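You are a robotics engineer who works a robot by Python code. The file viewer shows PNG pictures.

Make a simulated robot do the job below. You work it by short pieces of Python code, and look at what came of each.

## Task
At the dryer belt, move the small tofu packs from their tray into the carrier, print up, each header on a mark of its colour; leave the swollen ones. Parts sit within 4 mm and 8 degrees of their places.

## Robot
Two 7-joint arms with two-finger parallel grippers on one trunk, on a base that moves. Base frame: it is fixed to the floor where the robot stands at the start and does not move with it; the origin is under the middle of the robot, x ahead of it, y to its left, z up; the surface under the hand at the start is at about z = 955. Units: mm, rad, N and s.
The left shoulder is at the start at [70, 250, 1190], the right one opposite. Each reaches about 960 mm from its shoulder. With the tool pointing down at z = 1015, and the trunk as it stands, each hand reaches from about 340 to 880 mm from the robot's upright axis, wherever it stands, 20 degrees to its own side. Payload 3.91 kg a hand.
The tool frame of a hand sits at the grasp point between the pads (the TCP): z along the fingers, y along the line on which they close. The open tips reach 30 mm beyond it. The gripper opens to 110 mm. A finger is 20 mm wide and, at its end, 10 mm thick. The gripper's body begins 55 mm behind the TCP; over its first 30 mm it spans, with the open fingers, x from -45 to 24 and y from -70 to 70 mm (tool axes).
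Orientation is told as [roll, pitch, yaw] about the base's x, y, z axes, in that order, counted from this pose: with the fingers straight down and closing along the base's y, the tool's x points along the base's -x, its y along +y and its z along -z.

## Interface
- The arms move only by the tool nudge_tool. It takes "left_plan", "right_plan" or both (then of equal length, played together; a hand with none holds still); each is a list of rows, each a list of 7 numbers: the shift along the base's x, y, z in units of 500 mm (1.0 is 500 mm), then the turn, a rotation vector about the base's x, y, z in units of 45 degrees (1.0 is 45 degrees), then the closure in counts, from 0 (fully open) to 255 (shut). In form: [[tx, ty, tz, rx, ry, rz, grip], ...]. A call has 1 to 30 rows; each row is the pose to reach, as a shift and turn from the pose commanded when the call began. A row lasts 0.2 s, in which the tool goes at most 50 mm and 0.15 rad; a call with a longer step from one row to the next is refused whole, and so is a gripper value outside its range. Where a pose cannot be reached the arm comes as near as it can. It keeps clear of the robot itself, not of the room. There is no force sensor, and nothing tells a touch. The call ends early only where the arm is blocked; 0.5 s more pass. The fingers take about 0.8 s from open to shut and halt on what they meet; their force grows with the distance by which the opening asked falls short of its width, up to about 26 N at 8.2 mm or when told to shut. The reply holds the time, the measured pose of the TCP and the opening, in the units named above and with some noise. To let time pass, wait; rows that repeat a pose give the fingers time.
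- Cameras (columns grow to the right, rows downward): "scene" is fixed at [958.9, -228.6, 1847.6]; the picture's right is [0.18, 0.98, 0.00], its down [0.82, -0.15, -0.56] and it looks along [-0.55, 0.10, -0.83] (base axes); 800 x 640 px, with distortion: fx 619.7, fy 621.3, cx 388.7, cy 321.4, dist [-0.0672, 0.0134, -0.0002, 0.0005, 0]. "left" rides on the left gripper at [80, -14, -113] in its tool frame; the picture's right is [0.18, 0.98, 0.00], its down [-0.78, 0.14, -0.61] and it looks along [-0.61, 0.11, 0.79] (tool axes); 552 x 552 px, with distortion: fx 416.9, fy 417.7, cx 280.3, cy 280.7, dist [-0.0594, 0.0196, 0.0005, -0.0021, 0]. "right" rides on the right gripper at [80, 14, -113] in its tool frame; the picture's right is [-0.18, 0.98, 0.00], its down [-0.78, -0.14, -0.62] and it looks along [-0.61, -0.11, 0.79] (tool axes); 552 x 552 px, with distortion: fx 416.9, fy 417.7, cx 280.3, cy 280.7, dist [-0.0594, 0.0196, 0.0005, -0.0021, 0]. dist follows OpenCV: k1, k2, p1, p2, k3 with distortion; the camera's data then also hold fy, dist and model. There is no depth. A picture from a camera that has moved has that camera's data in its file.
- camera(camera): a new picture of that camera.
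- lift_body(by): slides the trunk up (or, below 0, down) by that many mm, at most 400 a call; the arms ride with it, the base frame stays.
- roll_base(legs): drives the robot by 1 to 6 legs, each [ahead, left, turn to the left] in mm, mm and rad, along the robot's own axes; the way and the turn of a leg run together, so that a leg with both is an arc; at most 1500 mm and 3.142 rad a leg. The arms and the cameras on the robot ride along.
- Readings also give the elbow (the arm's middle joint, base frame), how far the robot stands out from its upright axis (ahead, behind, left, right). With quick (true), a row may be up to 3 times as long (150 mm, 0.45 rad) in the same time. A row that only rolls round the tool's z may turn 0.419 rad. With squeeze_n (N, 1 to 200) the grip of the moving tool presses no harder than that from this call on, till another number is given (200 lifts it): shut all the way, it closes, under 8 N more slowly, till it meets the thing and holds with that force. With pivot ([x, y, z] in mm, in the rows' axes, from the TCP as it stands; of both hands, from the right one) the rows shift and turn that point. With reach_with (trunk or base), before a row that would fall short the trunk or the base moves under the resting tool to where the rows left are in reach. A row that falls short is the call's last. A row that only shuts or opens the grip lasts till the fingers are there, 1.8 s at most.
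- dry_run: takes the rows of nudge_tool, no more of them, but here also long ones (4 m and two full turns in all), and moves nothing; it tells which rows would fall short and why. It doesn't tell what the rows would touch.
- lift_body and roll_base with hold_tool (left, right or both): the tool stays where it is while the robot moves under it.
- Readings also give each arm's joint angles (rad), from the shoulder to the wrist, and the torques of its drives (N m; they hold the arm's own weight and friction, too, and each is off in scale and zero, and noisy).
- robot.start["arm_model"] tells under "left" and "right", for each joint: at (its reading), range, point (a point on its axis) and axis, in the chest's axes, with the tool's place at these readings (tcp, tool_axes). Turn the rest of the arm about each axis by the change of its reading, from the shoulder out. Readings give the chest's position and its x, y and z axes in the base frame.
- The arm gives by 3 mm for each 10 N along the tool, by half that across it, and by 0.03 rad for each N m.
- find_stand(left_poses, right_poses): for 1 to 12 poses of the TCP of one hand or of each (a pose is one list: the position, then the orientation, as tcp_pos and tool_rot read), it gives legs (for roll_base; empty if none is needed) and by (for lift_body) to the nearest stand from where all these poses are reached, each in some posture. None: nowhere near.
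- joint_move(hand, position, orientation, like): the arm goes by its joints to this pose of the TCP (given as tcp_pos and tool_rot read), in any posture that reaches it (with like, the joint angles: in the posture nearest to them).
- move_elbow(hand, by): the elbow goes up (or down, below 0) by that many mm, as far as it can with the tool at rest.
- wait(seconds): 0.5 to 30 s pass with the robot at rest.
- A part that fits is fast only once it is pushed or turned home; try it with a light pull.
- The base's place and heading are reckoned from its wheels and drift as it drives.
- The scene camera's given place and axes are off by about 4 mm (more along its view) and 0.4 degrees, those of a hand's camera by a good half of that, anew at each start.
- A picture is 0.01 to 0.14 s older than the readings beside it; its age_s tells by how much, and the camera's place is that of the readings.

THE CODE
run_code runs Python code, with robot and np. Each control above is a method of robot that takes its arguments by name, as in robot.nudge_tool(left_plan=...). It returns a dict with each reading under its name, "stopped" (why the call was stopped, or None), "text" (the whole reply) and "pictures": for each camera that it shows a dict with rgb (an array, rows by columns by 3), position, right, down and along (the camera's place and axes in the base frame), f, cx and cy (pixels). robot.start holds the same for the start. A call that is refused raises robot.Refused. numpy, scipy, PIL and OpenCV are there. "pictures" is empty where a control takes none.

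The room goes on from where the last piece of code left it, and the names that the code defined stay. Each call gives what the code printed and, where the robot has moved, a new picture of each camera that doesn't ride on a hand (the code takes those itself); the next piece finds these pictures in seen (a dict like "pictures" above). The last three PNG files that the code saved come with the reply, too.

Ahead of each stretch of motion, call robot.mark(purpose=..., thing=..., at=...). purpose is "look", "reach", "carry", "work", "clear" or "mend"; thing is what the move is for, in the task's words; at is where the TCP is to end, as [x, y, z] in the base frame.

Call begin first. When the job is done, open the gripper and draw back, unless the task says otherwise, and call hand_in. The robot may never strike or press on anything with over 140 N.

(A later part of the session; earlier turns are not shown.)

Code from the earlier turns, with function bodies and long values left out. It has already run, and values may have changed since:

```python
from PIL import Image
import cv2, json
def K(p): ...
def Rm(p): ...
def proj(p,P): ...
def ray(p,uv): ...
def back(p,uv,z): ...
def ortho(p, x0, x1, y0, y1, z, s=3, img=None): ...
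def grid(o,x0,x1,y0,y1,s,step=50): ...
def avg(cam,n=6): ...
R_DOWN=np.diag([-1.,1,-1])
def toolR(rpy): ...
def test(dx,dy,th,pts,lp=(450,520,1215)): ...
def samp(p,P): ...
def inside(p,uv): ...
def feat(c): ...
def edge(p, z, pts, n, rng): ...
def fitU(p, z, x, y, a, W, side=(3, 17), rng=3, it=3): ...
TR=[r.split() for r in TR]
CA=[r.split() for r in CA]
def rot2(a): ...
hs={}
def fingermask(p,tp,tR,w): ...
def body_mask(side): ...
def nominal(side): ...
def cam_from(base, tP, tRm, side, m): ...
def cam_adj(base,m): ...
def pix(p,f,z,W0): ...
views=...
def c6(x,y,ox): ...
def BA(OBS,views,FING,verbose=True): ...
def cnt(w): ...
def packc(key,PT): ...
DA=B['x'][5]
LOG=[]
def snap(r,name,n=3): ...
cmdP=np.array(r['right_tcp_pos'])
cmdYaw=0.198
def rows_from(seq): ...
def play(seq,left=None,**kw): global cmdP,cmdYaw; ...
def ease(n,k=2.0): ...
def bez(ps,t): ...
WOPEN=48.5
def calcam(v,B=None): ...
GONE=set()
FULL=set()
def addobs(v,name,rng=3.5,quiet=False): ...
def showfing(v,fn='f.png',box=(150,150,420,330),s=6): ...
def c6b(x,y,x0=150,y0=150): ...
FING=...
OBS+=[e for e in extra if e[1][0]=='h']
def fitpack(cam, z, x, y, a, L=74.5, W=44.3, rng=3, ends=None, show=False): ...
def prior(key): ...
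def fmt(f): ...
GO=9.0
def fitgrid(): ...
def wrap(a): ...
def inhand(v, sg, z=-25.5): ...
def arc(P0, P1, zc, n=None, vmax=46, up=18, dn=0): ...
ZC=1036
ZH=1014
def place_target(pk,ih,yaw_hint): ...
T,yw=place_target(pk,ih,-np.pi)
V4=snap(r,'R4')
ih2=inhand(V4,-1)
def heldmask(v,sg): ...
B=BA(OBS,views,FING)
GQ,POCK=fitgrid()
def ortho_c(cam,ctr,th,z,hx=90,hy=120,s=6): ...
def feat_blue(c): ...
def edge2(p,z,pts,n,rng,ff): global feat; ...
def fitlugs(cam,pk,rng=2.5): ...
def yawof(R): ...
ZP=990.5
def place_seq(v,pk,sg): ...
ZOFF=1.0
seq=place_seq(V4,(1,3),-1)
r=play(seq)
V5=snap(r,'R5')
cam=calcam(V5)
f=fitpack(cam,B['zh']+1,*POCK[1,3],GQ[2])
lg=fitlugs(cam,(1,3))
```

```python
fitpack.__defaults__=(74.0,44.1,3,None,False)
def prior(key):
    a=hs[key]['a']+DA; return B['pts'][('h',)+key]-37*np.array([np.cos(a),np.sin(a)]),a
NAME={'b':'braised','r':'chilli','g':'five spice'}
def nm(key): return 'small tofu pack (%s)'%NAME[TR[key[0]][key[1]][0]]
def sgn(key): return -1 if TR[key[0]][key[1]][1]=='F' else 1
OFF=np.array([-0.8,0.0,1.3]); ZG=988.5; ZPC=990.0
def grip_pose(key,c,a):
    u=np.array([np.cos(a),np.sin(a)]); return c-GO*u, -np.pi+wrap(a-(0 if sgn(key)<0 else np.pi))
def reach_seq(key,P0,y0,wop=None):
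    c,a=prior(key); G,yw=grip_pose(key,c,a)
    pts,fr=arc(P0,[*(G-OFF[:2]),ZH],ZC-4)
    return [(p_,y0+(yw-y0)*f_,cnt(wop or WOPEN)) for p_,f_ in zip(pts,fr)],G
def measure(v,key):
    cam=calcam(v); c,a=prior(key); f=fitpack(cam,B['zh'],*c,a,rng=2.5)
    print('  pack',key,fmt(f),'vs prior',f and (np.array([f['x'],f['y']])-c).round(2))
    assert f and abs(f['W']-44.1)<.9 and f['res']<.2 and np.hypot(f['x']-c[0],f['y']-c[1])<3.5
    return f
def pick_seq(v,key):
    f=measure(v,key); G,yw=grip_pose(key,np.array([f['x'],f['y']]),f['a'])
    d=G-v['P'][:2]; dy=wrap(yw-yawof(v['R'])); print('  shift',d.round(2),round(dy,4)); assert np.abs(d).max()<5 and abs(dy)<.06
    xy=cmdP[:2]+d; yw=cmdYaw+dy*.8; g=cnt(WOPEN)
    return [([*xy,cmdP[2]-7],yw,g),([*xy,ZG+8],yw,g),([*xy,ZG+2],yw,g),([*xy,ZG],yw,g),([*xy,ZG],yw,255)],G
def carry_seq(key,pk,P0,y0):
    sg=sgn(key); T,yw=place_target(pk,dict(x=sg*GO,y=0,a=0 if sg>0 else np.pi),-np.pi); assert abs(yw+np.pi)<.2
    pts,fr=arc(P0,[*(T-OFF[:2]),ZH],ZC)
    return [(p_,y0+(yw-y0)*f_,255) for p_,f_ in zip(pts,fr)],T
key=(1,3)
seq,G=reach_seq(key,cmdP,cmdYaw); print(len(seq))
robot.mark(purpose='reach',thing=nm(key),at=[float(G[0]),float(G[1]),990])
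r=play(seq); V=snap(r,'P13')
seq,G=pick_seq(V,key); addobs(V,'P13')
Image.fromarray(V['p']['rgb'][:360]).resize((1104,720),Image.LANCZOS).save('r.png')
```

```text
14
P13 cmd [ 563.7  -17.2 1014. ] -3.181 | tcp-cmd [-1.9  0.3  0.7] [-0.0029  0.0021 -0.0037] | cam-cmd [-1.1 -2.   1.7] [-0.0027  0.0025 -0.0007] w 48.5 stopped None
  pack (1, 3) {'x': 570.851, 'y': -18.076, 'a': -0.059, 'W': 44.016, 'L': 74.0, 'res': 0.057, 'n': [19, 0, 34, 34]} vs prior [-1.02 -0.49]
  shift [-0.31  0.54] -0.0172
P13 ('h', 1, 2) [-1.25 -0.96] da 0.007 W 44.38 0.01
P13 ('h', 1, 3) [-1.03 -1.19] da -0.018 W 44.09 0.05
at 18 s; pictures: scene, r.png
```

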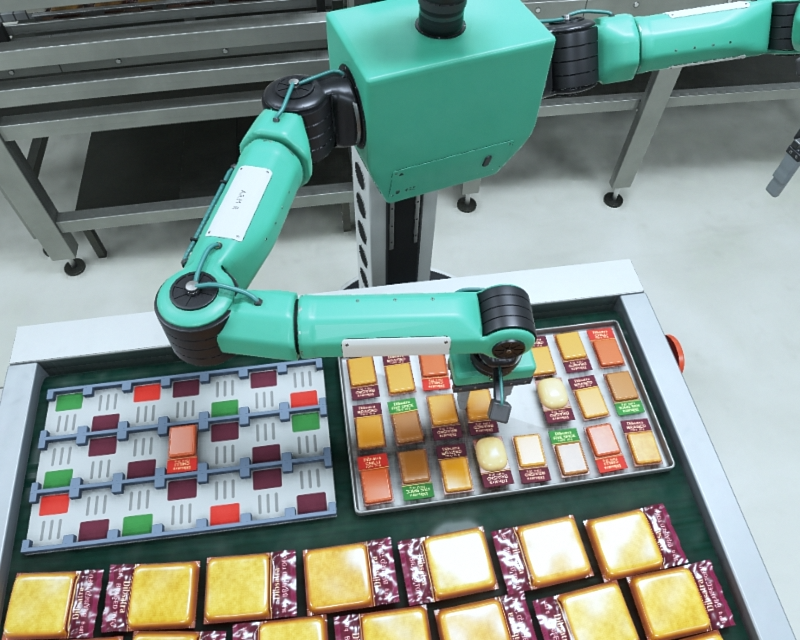

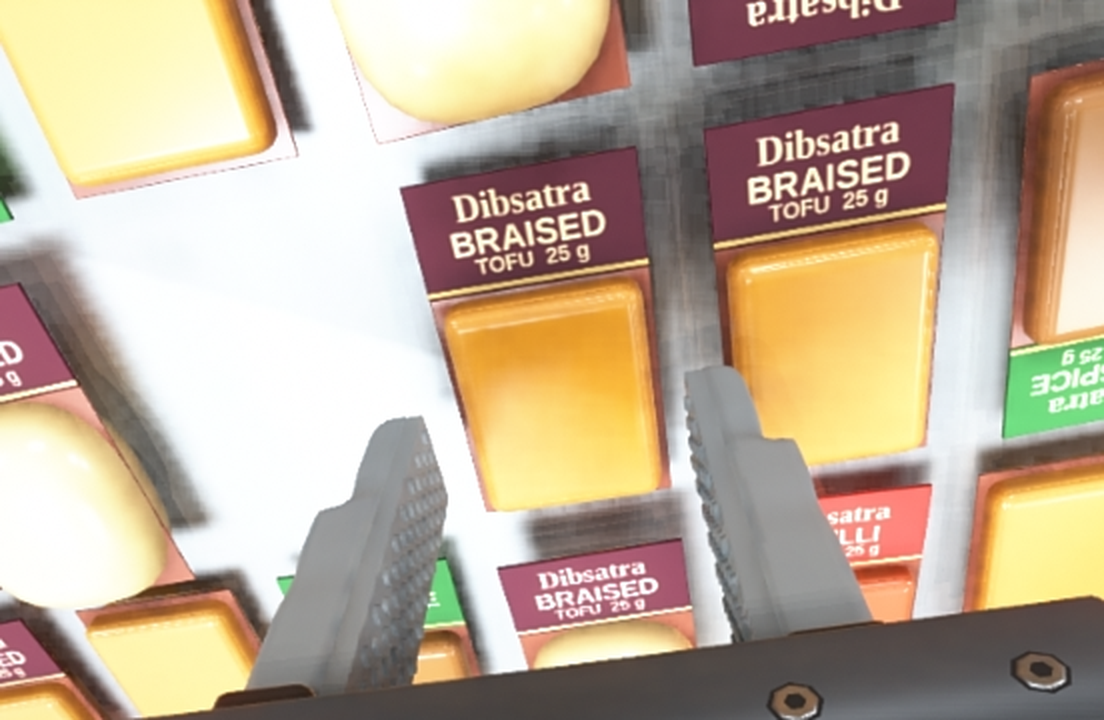

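```python
def fl(*a): return [round(float(x),1) for x in a]
def do_pick(V,key):
    seq,G=pick_seq(V,key); r=play(seq,squeeze_n=8); v=snap(r,'G%d%d'%key,1)
    assert not r['stopped'] and 40.5<v['w']<43.5 and v['P'][2]-cmdP[2]<3, 'grip?'
    GONE.add(key); return v
def do_carry(key,pk):
    assert TR[key[0]][key[1]]==CA[pk[0]][pk[1]] and pk not in FULL
    seq,T=carry_seq(key,pk,cmdP,cmdYaw); robot.mark(purpose='carry',thing=nm(key),at=fl(*T,991))
    r=play(seq); v=snap(r,'H%d%d'%pk); assert not r['stopped'] and 40.5<v['w']<43.5; return v
def do_place(v,key,pk):
    global ZOFF
    ZOFF=ZP-ZPC; seq=place_seq(v,pk,sgn(key)); r=play(seq[:-1]); assert not r['stopped']
    dz=r['right_tcp_pos'][2]-cmdP[2]; assert dz<3.5,('stands high',dz)
    robot.mark(purpose='clear',thing=nm(key),at=fl(*r['right_tcp_pos']))
    r=play(seq[-1:]); FULL.add(pk); v=snap(r,'D%d%d'%pk,2); cam=calcam(v)
    a=GQ[2]+(0 if CA[pk[0]][pk[1]][1]=='F' else np.pi); lg=fitlugs(cam,pk); c=lg['c'] if lg else POCK[pk]
    f=fitpack(cam,B['zh']+1.7,*c,a,rng=2.5)
    if f: print('  placed off',(np.array([f['x'],f['y']])-c).round(2),'turn',round(wrap(f['a']-a),3),'W',round(f['W'],2),'dz',round(dz,1),'t',r['time_s'])
    return v
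def do_reach(key,wop=None):
    seq,G=reach_seq(key,cmdP,cmdYaw,wop); robot.mark(purpose='reach',thing=nm(key),at=fl(*G,990))
    r=play(seq); v=snap(r,'P%d%d'%key); assert not r['stopped']; return v
def sheet(vs,fn='r.png',cols=3,h=350):
    ims=[v['p']['rgb'][:h] for v in vs]
    while len(ims)%cols: ims.append(np.zeros_like(ims[0]))
    Image.fromarray(np.vstack([np.hstack(ims[i:i+cols]) for i in range(0,len(ims),cols)])).save(fn)
n0=len(LOG)
do_pick(V,(1,3)); v=do_carry((1,3),(1,2)); do_place(v,(1,3),(1,2)); V=do_reach((1,2)); measure(V,(1,2))
sheet(LOG[n0:],cols=2)
```

```text
pack (1, 3) {'x': 570.851, 'y': -18.076, 'a': -0.059, 'W': 44.016, 'L': 74.0, 'res': 0.057, 'n': [19, 0, 34, 34]} vs prior [-1.02 -0.49]
  shift [-0.31  0.54] -0.0172
G13 cmd [563.4 -16.7 988.5] -3.195 | tcp-cmd [-0.7  0.8  1.8] [-0.0022 -0.0029  0.0031] | cam-cmd [-1.6  0.8  1.9] [-0.0036 -0.007   0.005 ] w 41.6 stopped None
H12 cmd [ 545.6 -533.  1014. ] -3.176 | tcp-cmd [-0.4 -1.2  0.6] [-0.0051 -0.0028  0.0024] | cam-cmd [-1.2 -1.   0.7] [-0.0033 -0.0036  0.0023] w 41.6 stopped None
  inhand {'x': -8.604, 'y': -0.198, 'a': 3.143, 'W': 44.143, 'L': 74.0, 'res': 0.029, 'n': [19, 0, 20, 16]} 
  lugs {'c': array([ 553.1792, -533.5363]), 'sh': array([-0.6, -0.3]), 'n': (52, 46), 'mad': (0.1, 0.2)}
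  shift [-0.22  0.64] -0.0036
D12 cmd [ 545.4 -532.3  990. ] -3.178 | tcp-cmd [-1.3 -0.2  1.2] [-0.003   0.0001 -0.0051] | cam-cmd [-0.7 -1.6  2. ] [-0.0043 -0.0028 -0.0045] w 48.5 stopped None
  placed off [1.7  0.26] turn 0.005 W 43.99 dz 1.2 t 26.5
P12 cmd [ 562.   -73.4 1014. ] -3.184 | tcp-cmd [-1.7 -0.3  1.7] [0.0011 0.002  0.0023] | cam-cmd [-1.2 -1.   2.1] [-0.002  -0.0034  0.0017] w 48.5 stopped None
  pack (1, 2) {'x': 568.993, 'y': -74.742, 'a': -0.034, 'W': 44.217, 'L': 74.0, 'res': 0.05, 'n': [19, 0, 34, 20]} vs prior [-1.2  -0.93]
at 30 s; pictures: scene, r.png
```

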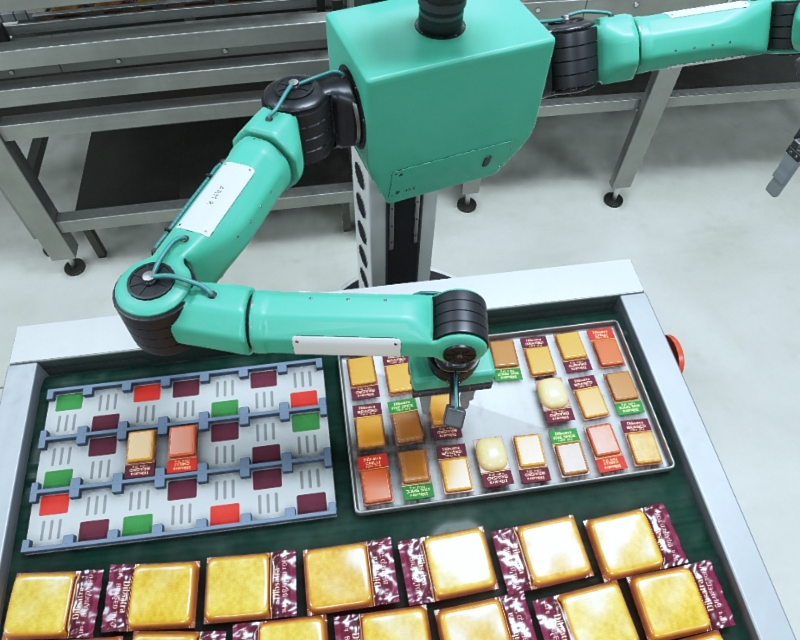

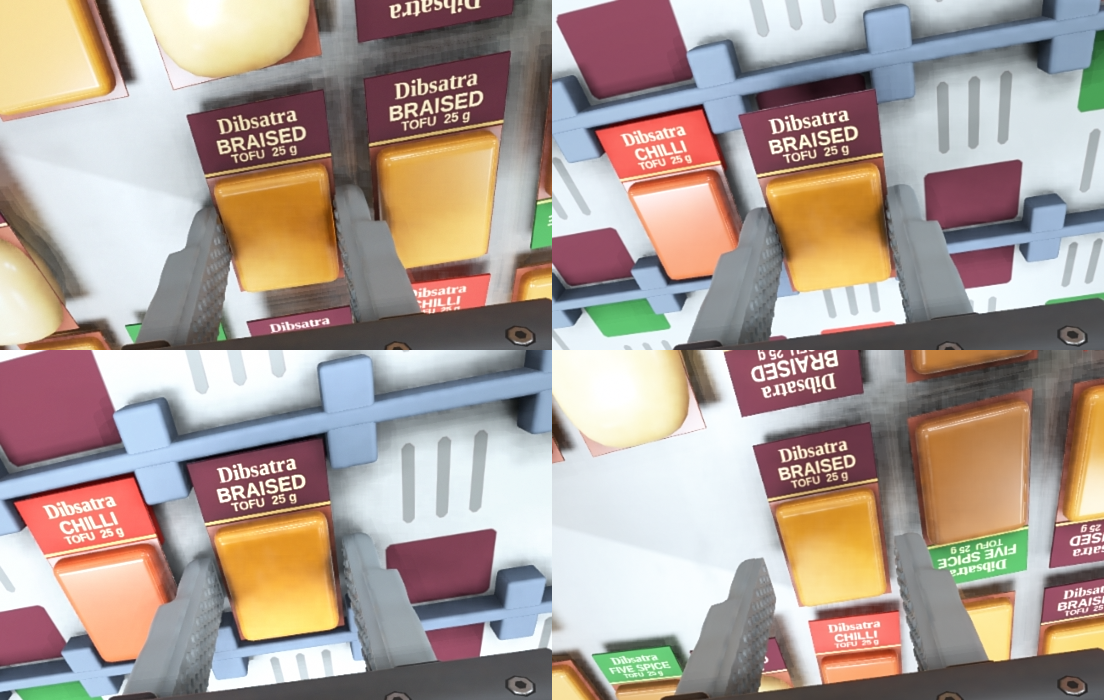

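```python
Dv=[v for v in LOG if v['name']=='D12'][0]; Hv=[v for v in LOG if v['name']=='H12'][0]
for fn,v in(('o1.png',Dv),('o2.png',Hv)):
    cam=calcam(v); o=ortho_c(cam,POCK[1,2],GQ[2],B['zm']+8,60,100,8)
    for i in range(-2,2): cv2.line(o,(int((100+(i+.5)*GQ[4])*8),0),(int((100+(i+.5)*GQ[4])*8),1080),(255,255,0),1)
    for i in(-.5,.5): cv2.line(o,(0,int((60+i*GQ[3])*8)),(1600,int((60+i*GQ[3])*8)),(255,255,0),1)
    Image.fromarray(o).save(fn); print(fitlugs(cam,(1,2)),fmt(inhand(v,-1)),v['P'])
```

```text
{'c': array([ 553.0623, -534.0326]), 'sh': array([-0.7, -0.8]), 'n': (54, 30), 'mad': (0.5, 0.1)} {'x': -10.422, 'y': 0.03, 'a': 3.153, 'W': 43.876, 'L': 74.0, 'res': 0.054, 'n': [19, 0, 21, 16]} [ 544.3761 -533.2124  991.6041]
{'c': array([ 553.1792, -533.5363]), 'sh': array([-0.6, -0.3]), 'n': (52, 46), 'mad': (0.1, 0.2)} {'x': -8.604, 'y': -0.198, 'a': 3.143, 'W': 44.143, 'L': 74.0, 'res': 0.029, 'n': [19, 0, 20, 16]} [ 544.7948 -534.0738 1014.6307]
at 30 s; pictures: o1.png, o2.png
```

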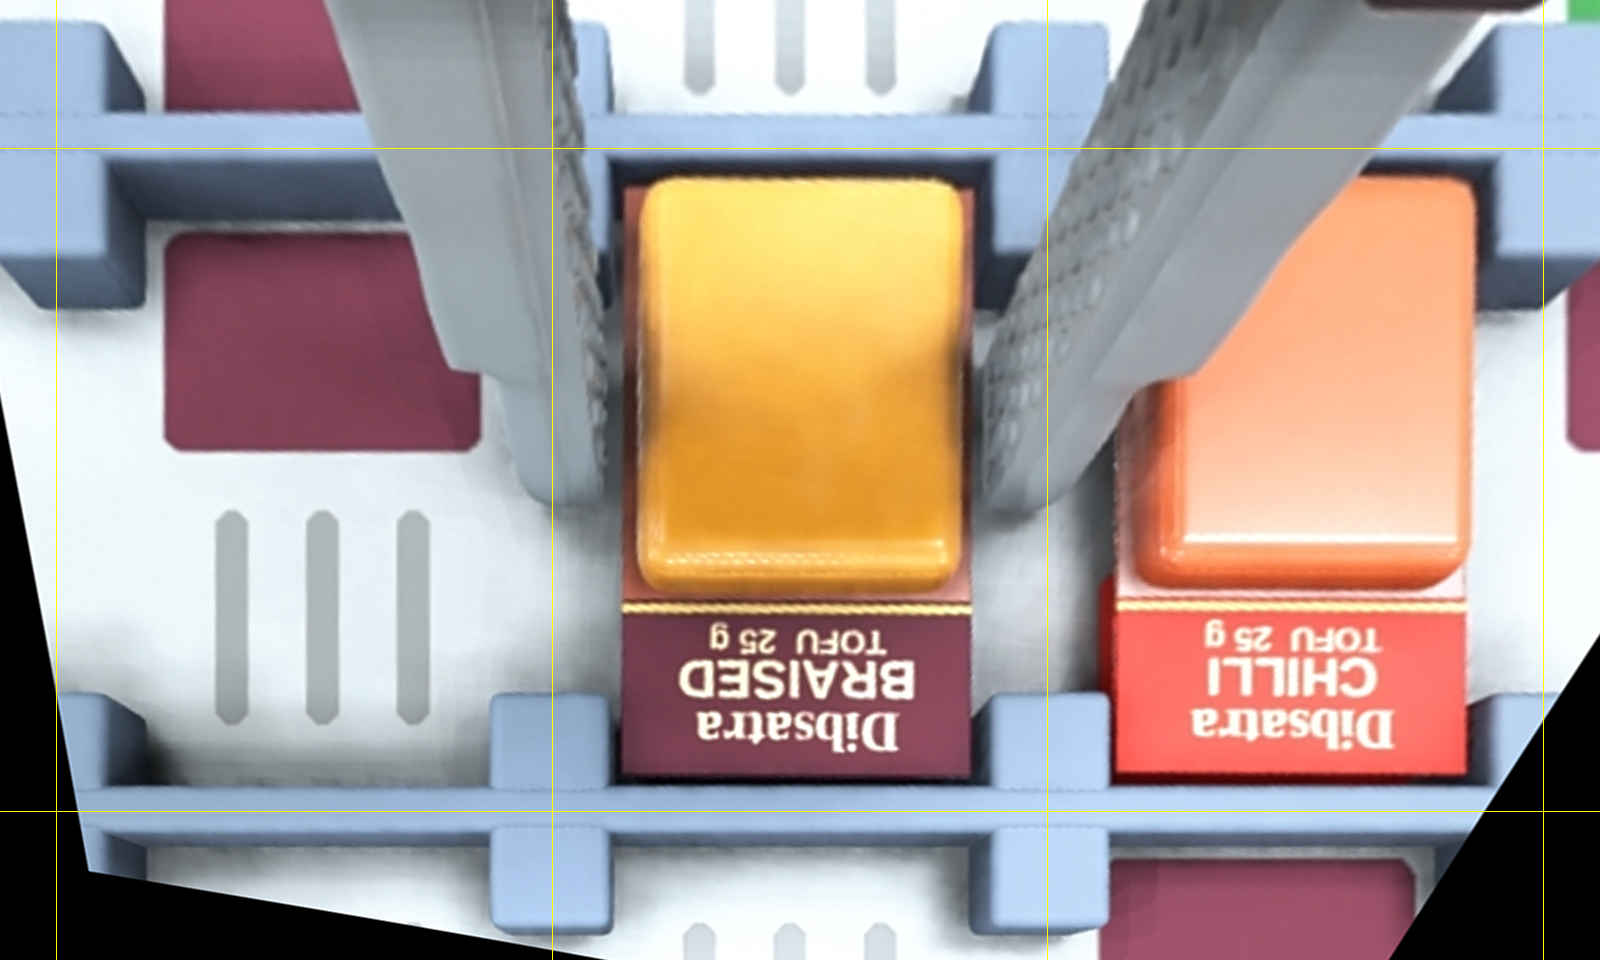

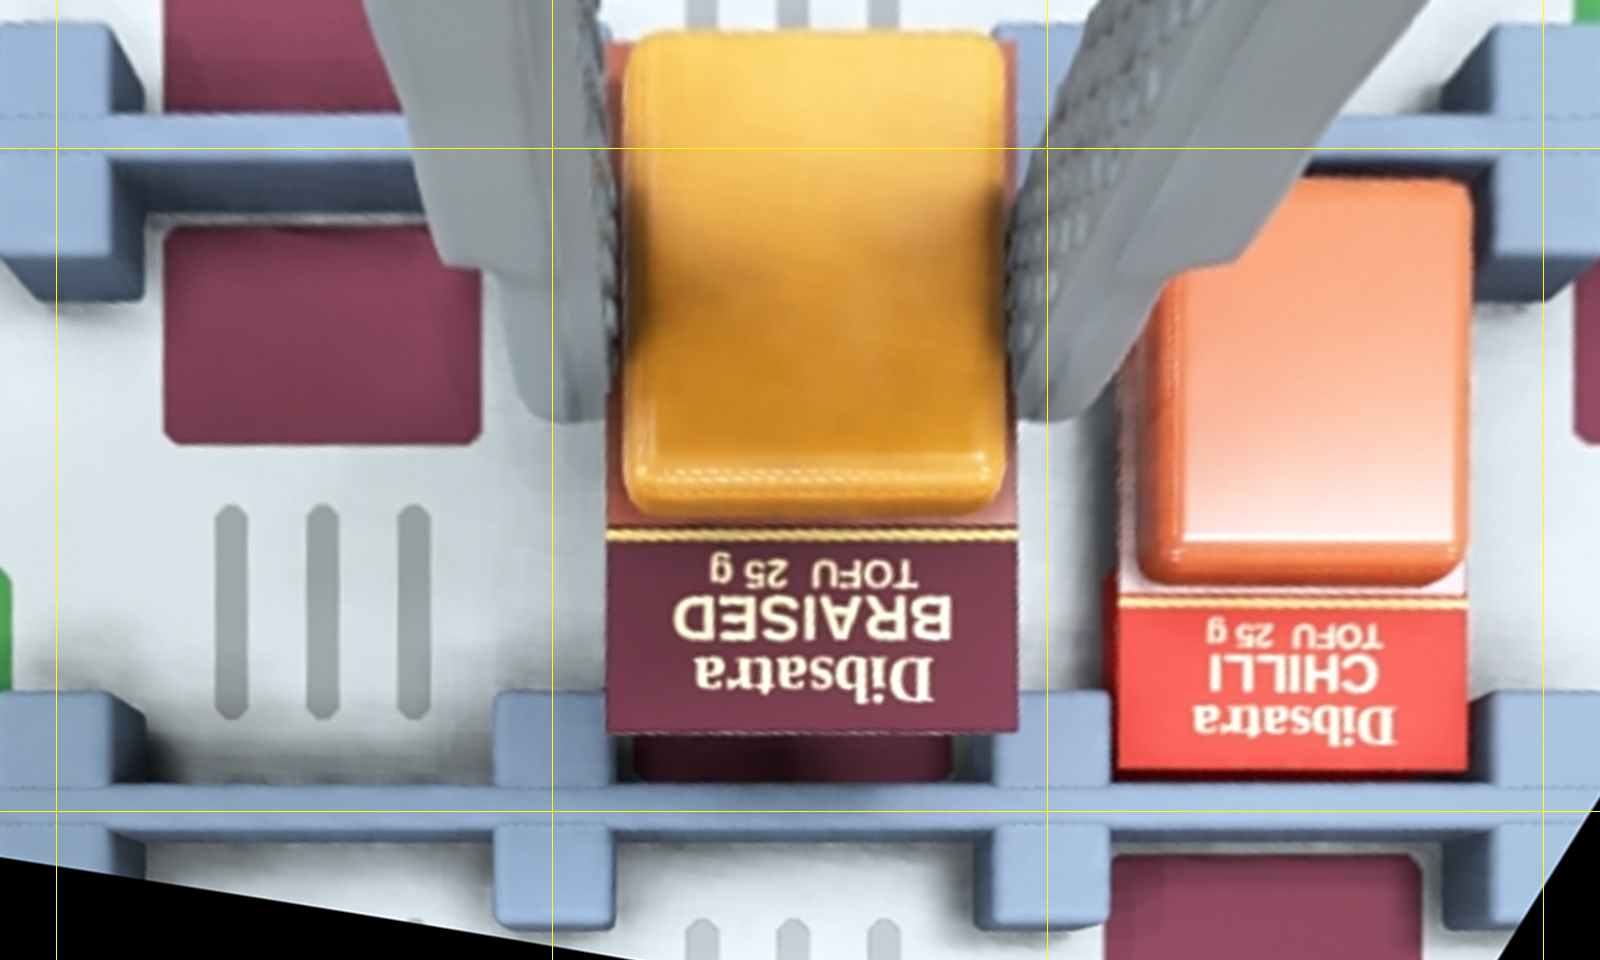

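```python
_inhand=inhand
IHG=None
def do_pick(V,key,seq=None):
    global IHG
    if seq is None: seq,G=pick_seq(V,key)
    r=play(seq,squeeze_n=8); v=snap(r,'G%d%d'%key,2)
    IHG=_inhand(v,sgn(key)); print('  at grip',fmt(IHG))
    assert not r['stopped'] and 40.5<v['w']<43.5 and v['P'][2]-cmdP[2]<3, 'grip?'
    GONE.add(key); return v
def place_seq(v,pk,sg,ih=None):
    heldmask(v,sg); cam=calcam(v); lg=fitlugs(cam,pk)
    if ih is None:
        ih=inhand(v,sg); print('  inhand',fmt(ih))
        assert ih and IHG and abs(ih['W']-44)<.7 and abs(ih['x']-IHG['x'])<.7 and abs(ih['y']-IHG['y'])<.7,'in hand?'
    print('  lugs',lg)
    assert lg and np.abs(lg['sh']).max()<2.0
    th=GQ[2]+(0 if CA[pk[0]][pk[1]][1]=='F' else np.pi); ya=yawof(v['R'])
    dy=wrap(th-ih['a']-ya); assert abs(dy)<.08
    T=lg['c']-rot2(ya+dy)@np.array([ih['x'],ih['y']]); d=T-v['P'][:2]
    print('  shift',d.round(2),round(dy,4)); assert np.abs(d).max()<4
    xy=cmdP[:2]+d; z=ZPC; yw=cmdYaw+dy*0.7
    return [([*xy,cmdP[2]-7],yw,255),([*xy,z+7],yw,255),([*xy,z+2],yw,255),([*xy,z],yw,255),([*xy,z],yw,cnt(WOPEN))]
def do_place(v,key,pk,ih=None):
    seq=place_seq(v,pk,sgn(key),ih); r=play(seq[:-1]); assert not r['stopped']
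    dz=r['right_tcp_pos'][2]-cmdP[2]; assert dz<3.5,('stands high',dz)
    robot.mark(purpose='clear',thing=nm(key),at=fl(*r['right_tcp_pos']))
    r=play(seq[-1:]); FULL.add(pk); v=snap(r,'D%d%d'%pk,2); v['pk']=pk; print('  dz',round(dz,1),'t',r['time_s']); return v
def placed_sheet(vs,fn='p.png'):
    ims=[ortho_c(calcam(v),POCK[v['pk']],GQ[2],B['zm']+8,52,45,5) for v in vs if 'pk' in v]
    if ims: Image.fromarray(np.hstack(ims)).save(fn)
def cycle(V,key,pk,nxt,wop=None):
    do_pick(V,key); v=do_carry(key,pk); do_place(v,key,pk)
    return do_reach(nxt,wop) if nxt else None
n0=len(LOG)
V=cycle(V,(1,2),(2,1),(1,1))
V=cycle(V,(1,1),(0,0),(1,0)); measure(V,(1,0))
sheet(LOG[n0:],cols=4); placed_sheet(LOG[n0:])
```

```text
pack (1, 2) {'x': 568.993, 'y': -74.742, 'a': -0.034, 'W': 44.217, 'L': 74.0, 'res': 0.05, 'n': [19, 0, 34, 20]} vs prior [-1.2  -0.93]
  shift [-0.56 -0.36] 0.0068
G12 cmd [561.4 -73.8 988.5] -3.179 | tcp-cmd [-1.5 -1.1  1.9] [-0.0029  0.0021  0.0048] | cam-cmd [-0.9 -2.2  1.8] [-0.0032  0.0008  0.0065] w 41.5 stopped None
  at grip {'x': -8.492, 'y': -0.052, 'a': 3.142, 'W': 44.169, 'L': 74.0, 'res': 0.014, 'n': [19, 0, 20, 16]}
H21 cmd [ 626.4 -597.7 1014. ] -3.176 | tcp-cmd [-0.3 -0.6  0.3] [-0.0009  0.002   0.0014] | cam-cmd [ 0.4 -1.4  1.3] [-0.003  -0.0002  0.001 ] w 41.5 stopped None
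  inhand {'x': -8.489, 'y': -0.108, 'a': 3.144, 'W': 43.891, 'L': 74.0, 'res': 0.053, 'n': [16, 0, 20, 16]}
  lugs {'c': array([ 634.8249, -598.5972]), 'sh': array([ 0.25, -0.6 ]), 'n': (37, 28), 'mad': (0.3, 0.2)}
  shift [-0.13  0.31] -0.0033
D21 cmd [ 626.3 -597.4  990. ] -3.178 | tcp-cmd [-0.7 -1.4  0.9] [-0.0009  0.003   0.0037] | cam-cmd [-0.7 -1.4  2.2] [-0.0019  0.0009  0.0054] w 48.7 stopped None
  dz 1.2 t 38.5
P11 cmd [ 577.  -133.6 1014. ] -3.134 | tcp-cmd [-0.6 -1.5  1.5] [ 0.002 -0.001 -0.002] | cam-cmd [-1.3 -2.5  1.5] [ 0.     -0.0039  0.0022] w 48.7 stopped None
  pack (1, 1) {'x': 566.707, 'y': -134.472, 'a': 3.158, 'W': 44.21, 'L': 74.739, 'res': 0.058, 'n': [19, 18, 34, 34]} vs prior [-0.53 -0.77]
  shift [-0.35  1.31] 0.0083
G11 cmd [ 576.7 -132.3  988.5] -3.127 | tcp-cmd [-1.9 -2.3  1.8] [-0.001   0.002   0.0023] | cam-cmd [-0.7 -1.8  1.4] [-0.0023  0.0043  0.0031] w 41.5 stopped None
  at grip {'x': 8.297, 'y': -0.139, 'a': 0.0, 'W': 44.407, 'L': 74.0, 'res': 0.022, 'n': [0, 18, 7, 19]}
H00 cmd [ 476.5 -654.6 1014. ] -3.176 | tcp-cmd [ 0.5 -0.2  0.6] [0.0011 0.004  0.0054] | cam-cmd [-1.  -1.3 -0.4] [0.0007 0.0028 0.0063] w 41.5 stopped None
  inhand {'x': 8.601, 'y': -0.34, 'a': -0.004, 'W': 44.023, 'L': 74.0, 'res': 0.011, 'n': [0, 19, 7, 18]}
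  lugs {'c': array([ 466.0797, -653.8938]), 'sh': array([-0.6 ,  0.35]), 'n': (19, 31), 'mad': (0.1, 0.2)}
  shift [-1.58  0.86] -0.0023
D00 cmd [ 474.9 -653.7  990. ] -3.177 | tcp-cmd [-1.1 -1.3 -0.6] [ 0.0018 -0.0051 -0.003 ] | cam-cmd [ 0.1 -1.4  0.5] [-0.0005 -0.0053 -0.0003] w 48.5 stopped None
  dz -0.5 t 50.5
P10 cmd [ 575.3 -190.3 1014. ] -3.187 | tcp-cmd [-0.3  0.   1.7] [-0.004  -0.0008 -0.0009] | cam-cmd [-0.5 -1.8  2.2] [-0.0053 -0.0043  0.0015] w 48.5 stopped None
  pack (1, 0) {'x': 564.393, 'y': -189.887, 'a': 3.101, 'W': 44.18, 'L': 72.897, 'res': 0.057, 'n': [19, 14, 33, 34]} vs prior [-1.16  0.02]
at 55 s; pictures: scene, p.png
```

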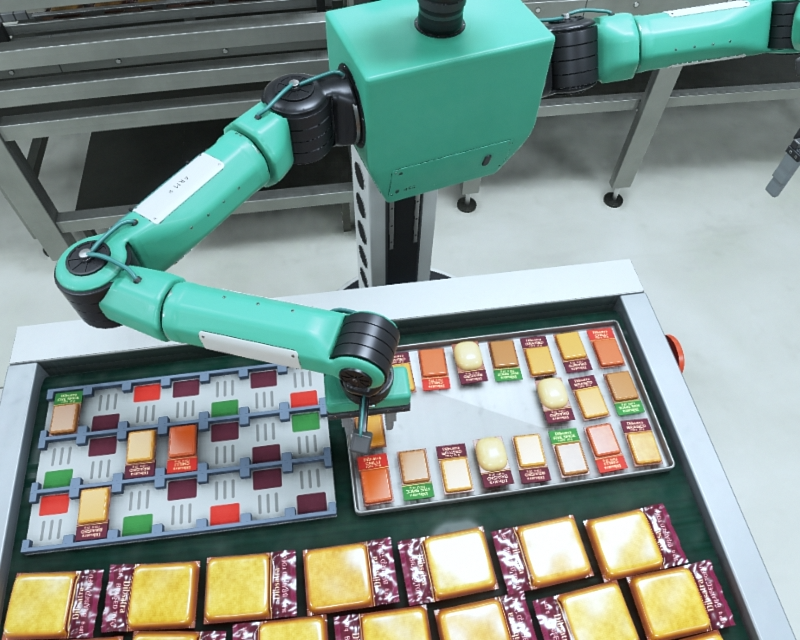

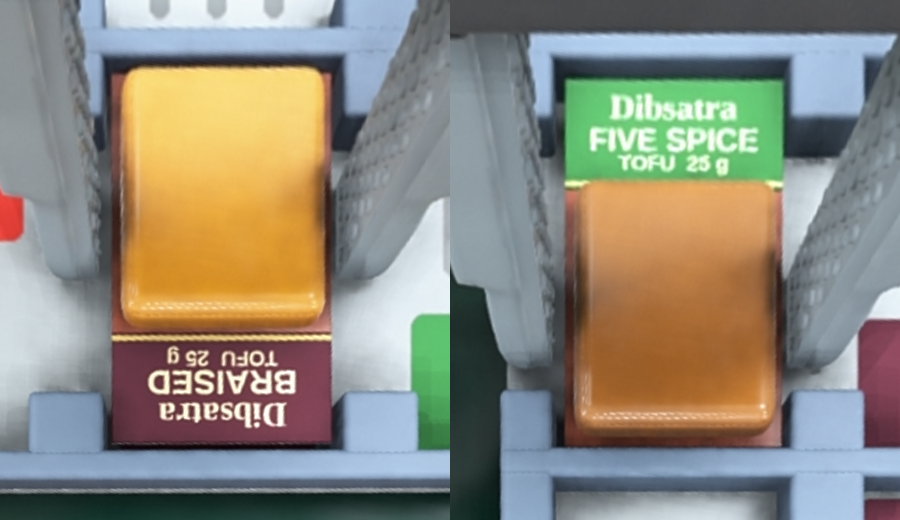

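```python
cam=calcam(V); f=measure(V,(1,0)); print(cam['position'],V['P'])
def rimview(cam,f,fn,zs=(964.2,972),s=10,hx=50,hy=45):
    a=f['a']; a=wrap(a) if abs(wrap(a))<1.5 else wrap(a+np.pi); ims=[]
    for z in zs:
        o=ortho_c(cam,np.array([f['x'],f['y']]),a,z,hx,hy,s)
        for y in(-35,-30,-25,-20,20,25,30,35):
            for r0 in range(0,2*hx*s,200): cv2.line(o,(int((hy+y)*s),r0),(int((hy+y)*s),r0+14),(255,0,0) if y%10==0 else (0,0,255),1)
        ims.append(o)
    Image.fromarray(np.hstack(ims)).save(fn)
rimview(cam,f,'o1.png')
Image.fromarray(V['p']['rgb'][:360]).resize((1656,1080),Image.LANCZOS).save('r.png')
```

```text
pack (1, 0) {'x': 564.393, 'y': -189.887, 'a': 3.101, 'W': 44.18, 'L': 72.897, 'res': 0.057, 'n': [19, 14, 33, 34]} vs prior [-1.16  0.02]
[ 653.2352 -209.1962 1127.5468] [ 574.94   -191.188  1015.9358]
at 55 s; pictures: o1.png, r.png
```

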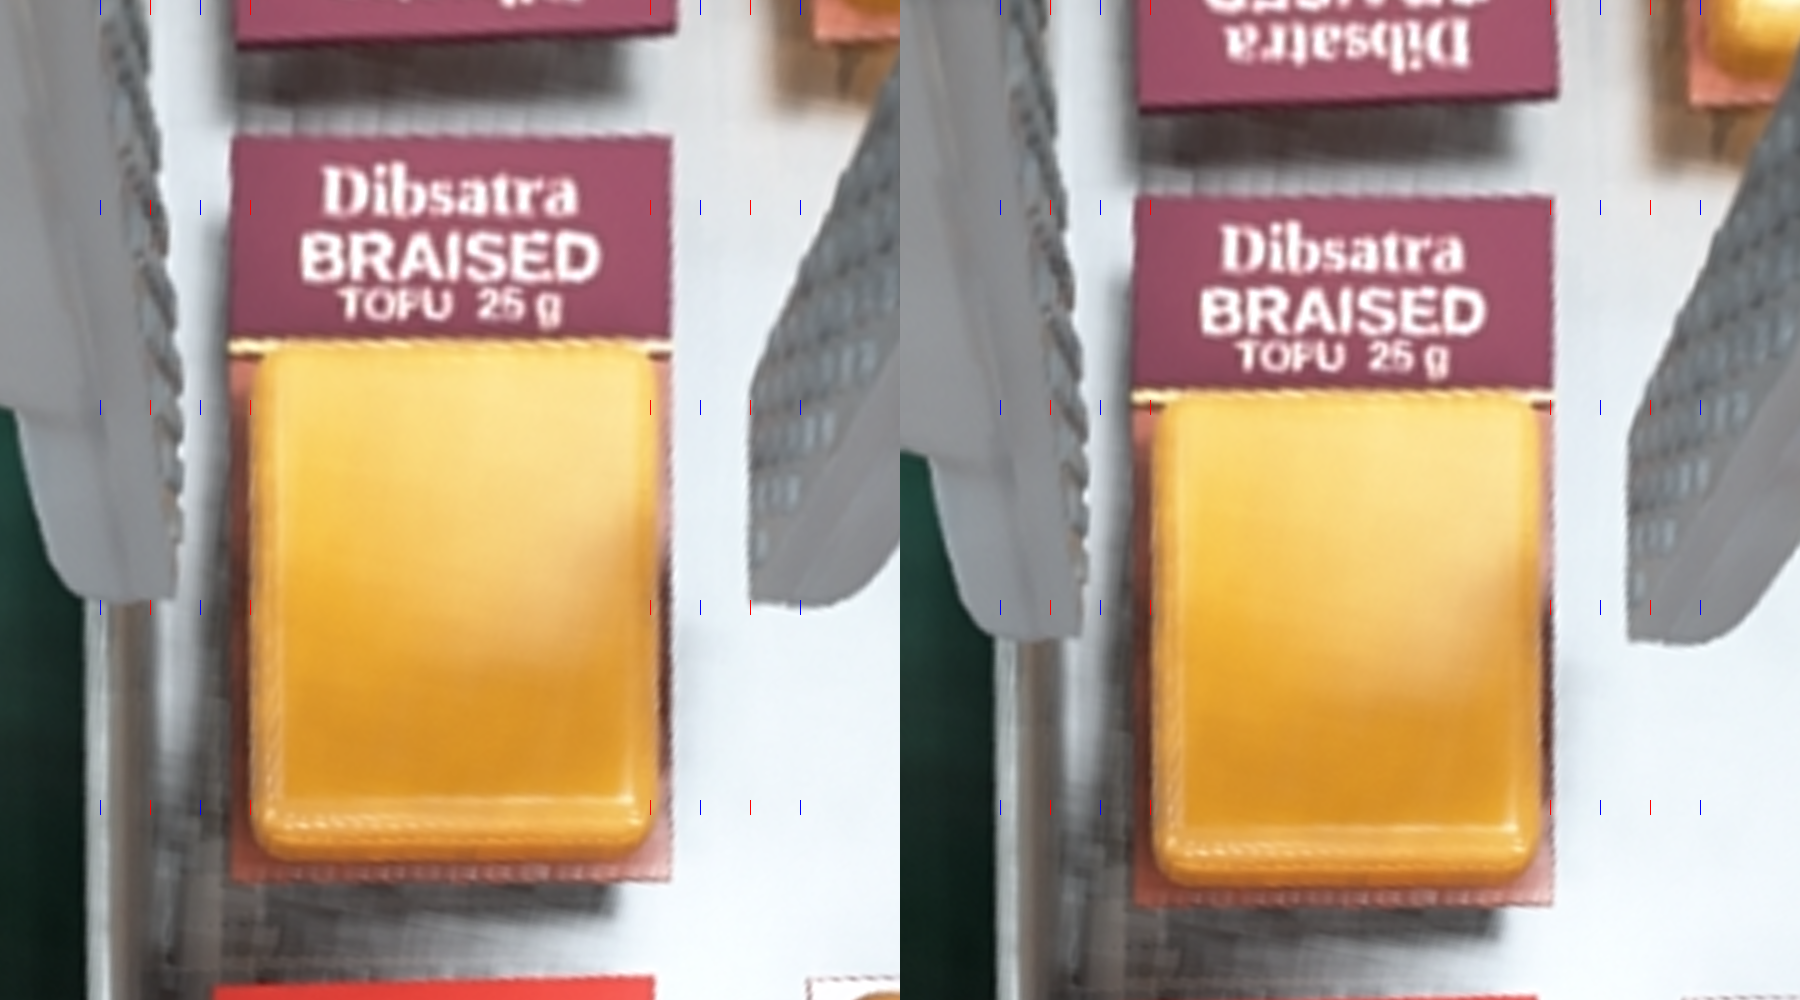

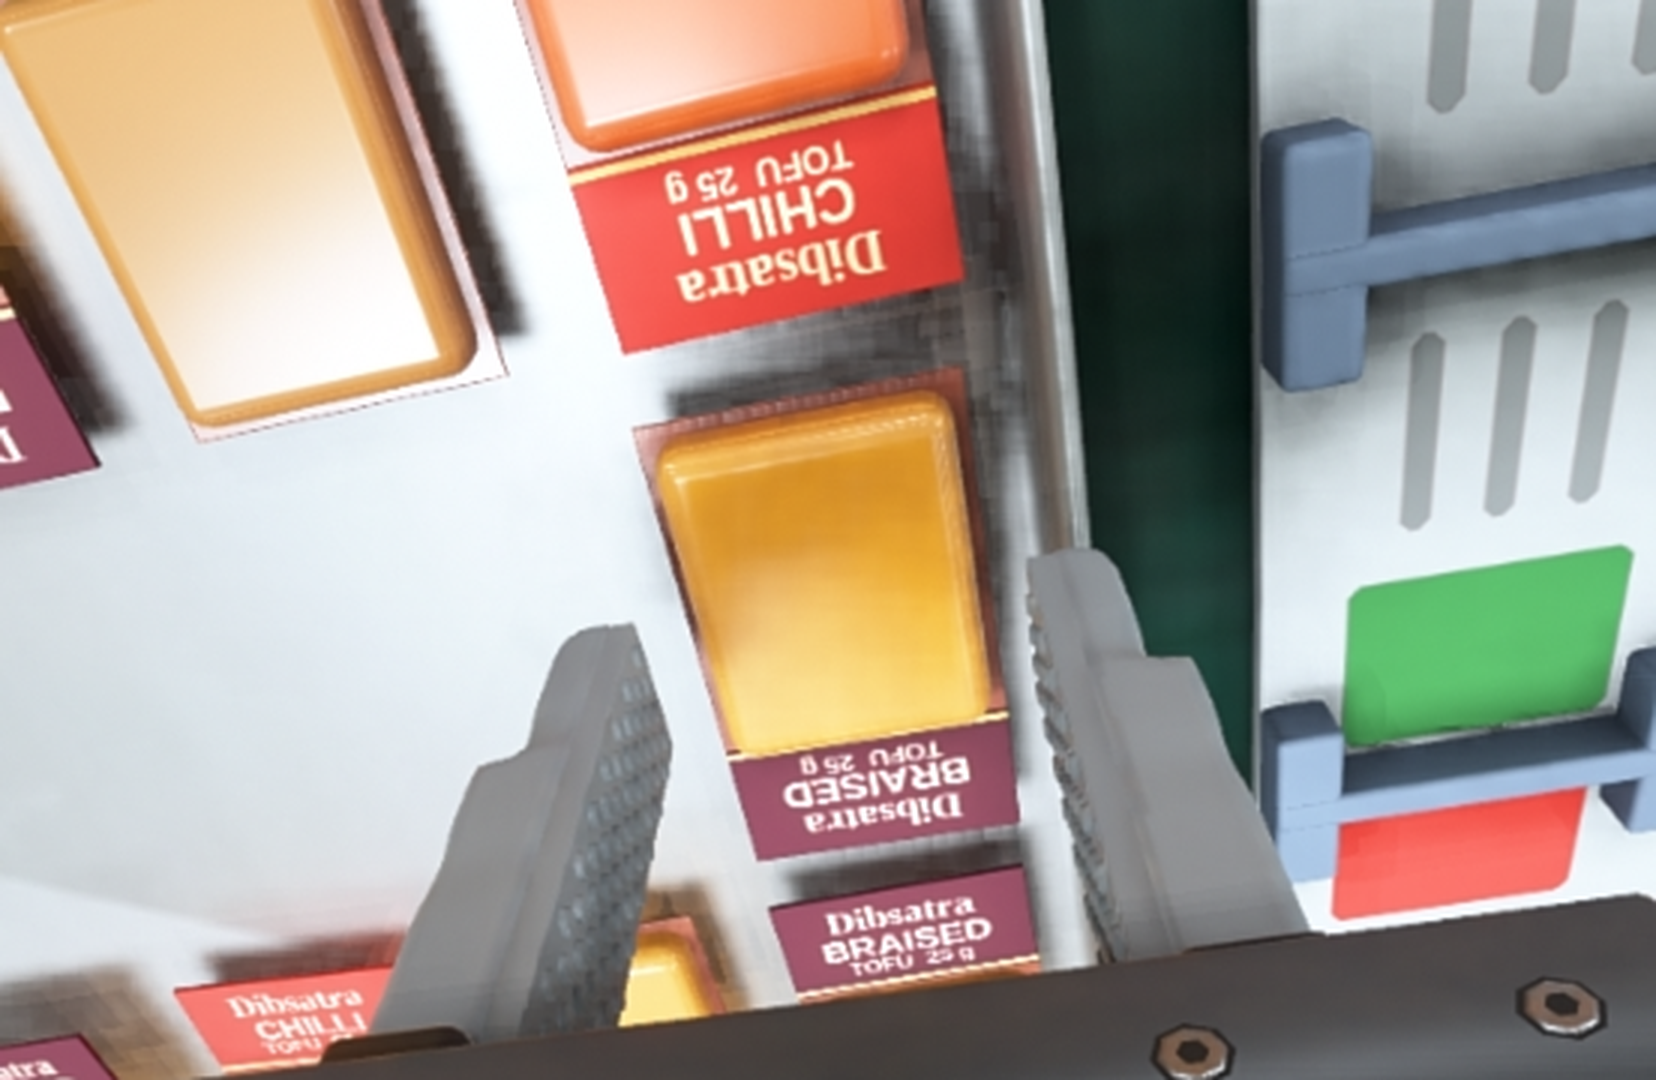

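```python
ZR=994.0
def rim_seq(v,key,inner=22.2,go=None,f=None):
    f=f or measure(v,key); G,yw=grip_pose(key,np.array([f['x'],f['y']]),f['a'])
    s=1 if key[1]==0 else -1; side=rot2(yw+np.pi)@np.array([0,1.])
    G=G+s*side*(v['w']/2-inner)
    d=G-v['P'][:2]; dy=wrap(yw-yawof(v['R'])); print('  shift',d.round(2),round(dy,4)); assert np.abs(d).max()<5 and abs(dy)<.06
    xy=cmdP[:2]+d; yw=cmdYaw+dy*.8; g=cnt(WOPEN)
    return [([*xy,cmdP[2]-5],yw,g),([*xy,ZR+9],yw,g),([*xy,ZR+5],yw,g),([*xy,ZR+2],yw,g),([*xy,ZR],yw,g),([*xy,ZR],yw,255)]
f10=f; seq=rim_seq(V,(1,0))
r=play(seq[:-1]); v=snap(r,'E10'); print(r['right_joint torques'])
cam=calcam(v); g=fitpack(cam,B['zh'],f['x'],f['y'],f['a'],rng=2); print(fmt(g), 'pack in hand frame',rot2(-yawof(v['R']))@(np.array([g['x'],g['y']])-v['P'][:2]))
Image.fromarray(v['p']['rgb'][60:360,130:460]).resize((1320,1200),Image.LANCZOS).save('r.png')
```

```text
pack (1, 0) {'x': 564.393, 'y': -189.887, 'a': 3.101, 'W': 44.18, 'L': 72.897, 'res': 0.057, 'n': [19, 14, 33, 34]} vs prior [-1.16  0.02]
  shift [-1.47  2.98] 0.0047
E10 cmd [ 573.9 -187.3  994. ] -3.183 | tcp-cmd [ 1.  -0.2  1.8] [-0.004  -0.0008 -0.0047] | cam-cmd [-0.3 -1.4  2.7] [-0.0056 -0.0035 -0.0044] w 48.5 stopped None
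[18.84, 0.08, 10.59, 0.56, 0.05, -0.01, -0.17]
{'x': 564.877, 'y': -190.414, 'a': 3.1, 'W': 44.39, 'L': 73.224, 'res': 0.055, 'n': [19, 13, 6, 28]} pack in hand frame [9.2216 2.7199]
at 56 s; pictures: scene, r.png
```

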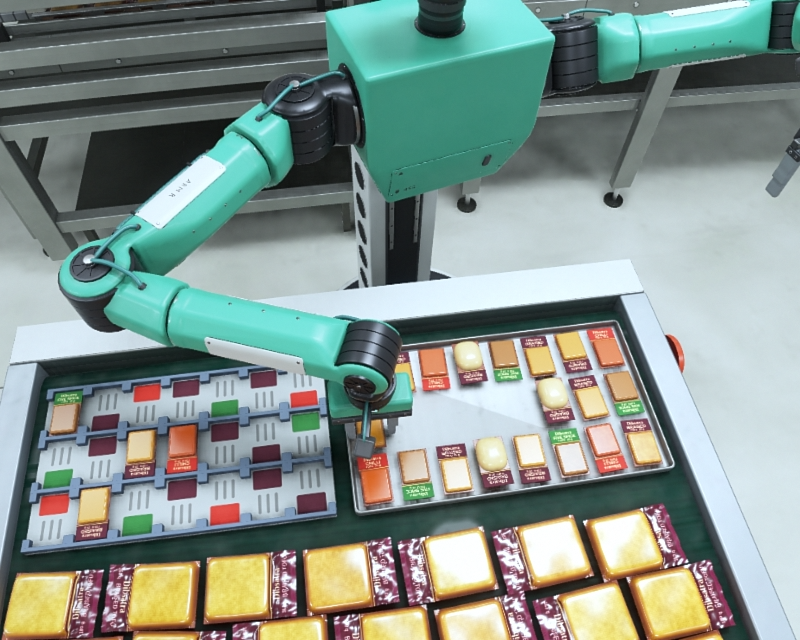

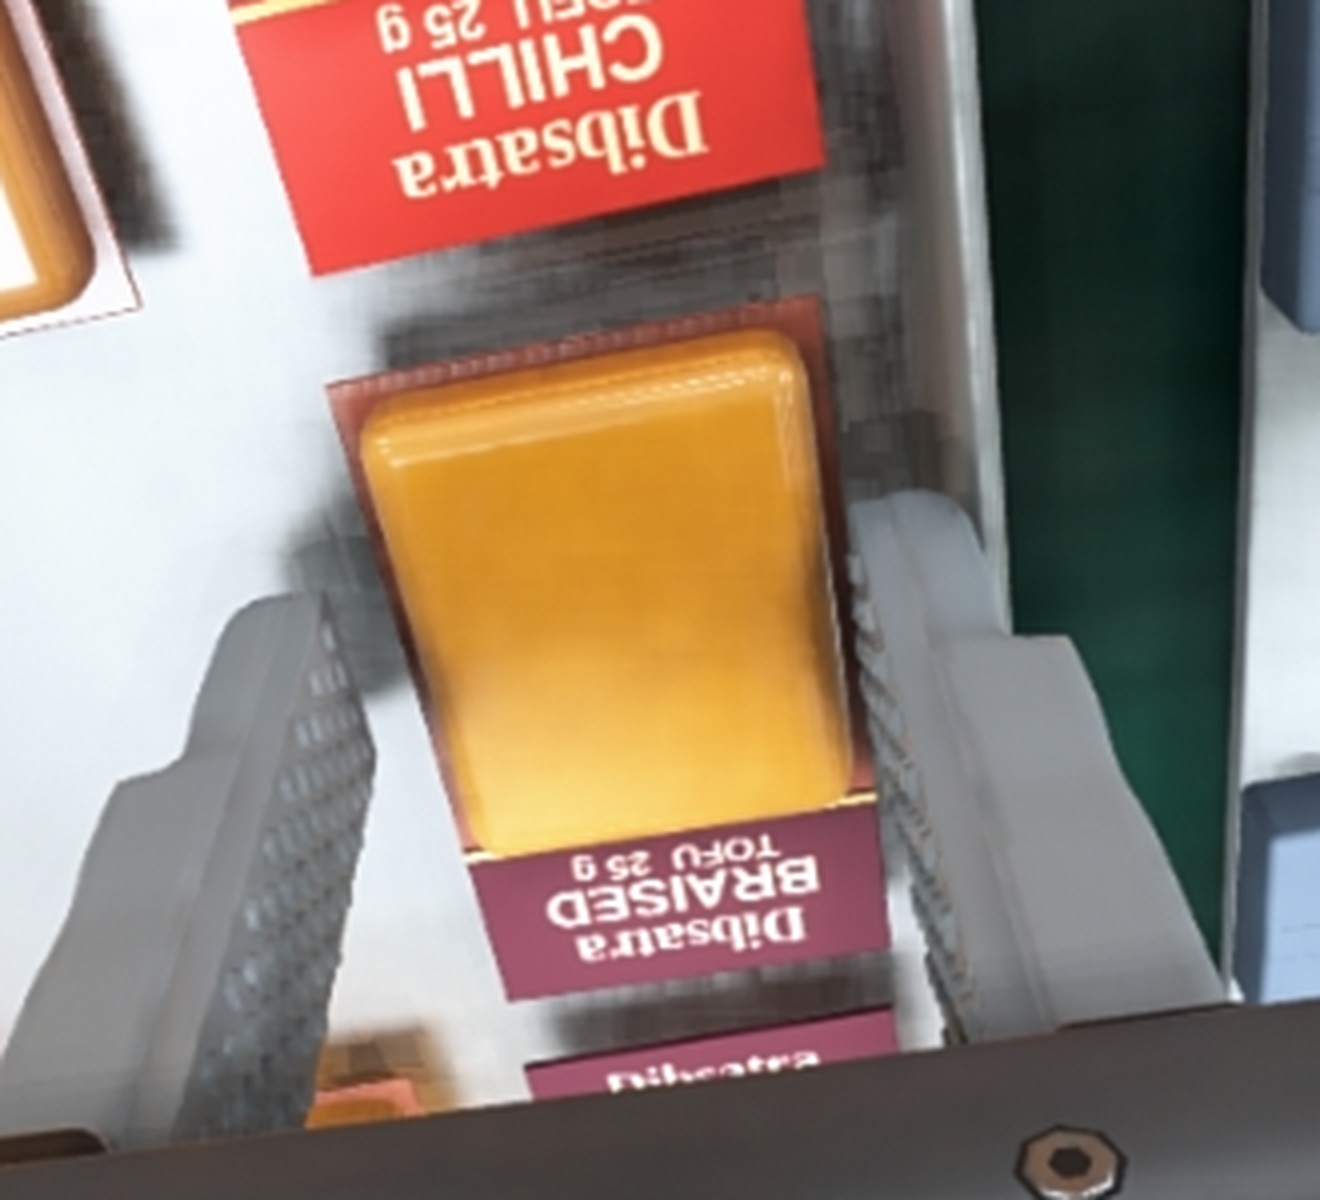

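```python
r=play(seq[-1:],squeeze_n=8); v=snap(r,'G10'); print(r['right_joint torques'])
zf=B['zh']-v['P'][2]; print(zf,fmt(_inhand(v,1,zf)))
Image.fromarray(v['p']['rgb'][60:360,130:460]).resize((990,900),Image.LANCZOS).save('r.png')
```

```text
G10 cmd [ 573.9 -187.3  994. ] -3.183 | tcp-cmd [-0.4 -1.1  1.8] [-0.002   0.0001  0.0023] | cam-cmd [-0.5 -0.8  2.3] [-0.0054 -0.0009  0.0023] w 41.5 stopped None
[17.27, 0.39, 10.11, 0.17, 0.02, 0.08, -0.22]
-31.894114816253364 {'x': 9.663, 'y': -0.202, 'a': -0.001, 'W': 44.172, 'L': 73.122, 'res': 0.058, 'n': [19, 13, 8, 22]}
at 57 s; pictures: scene, r.png
```

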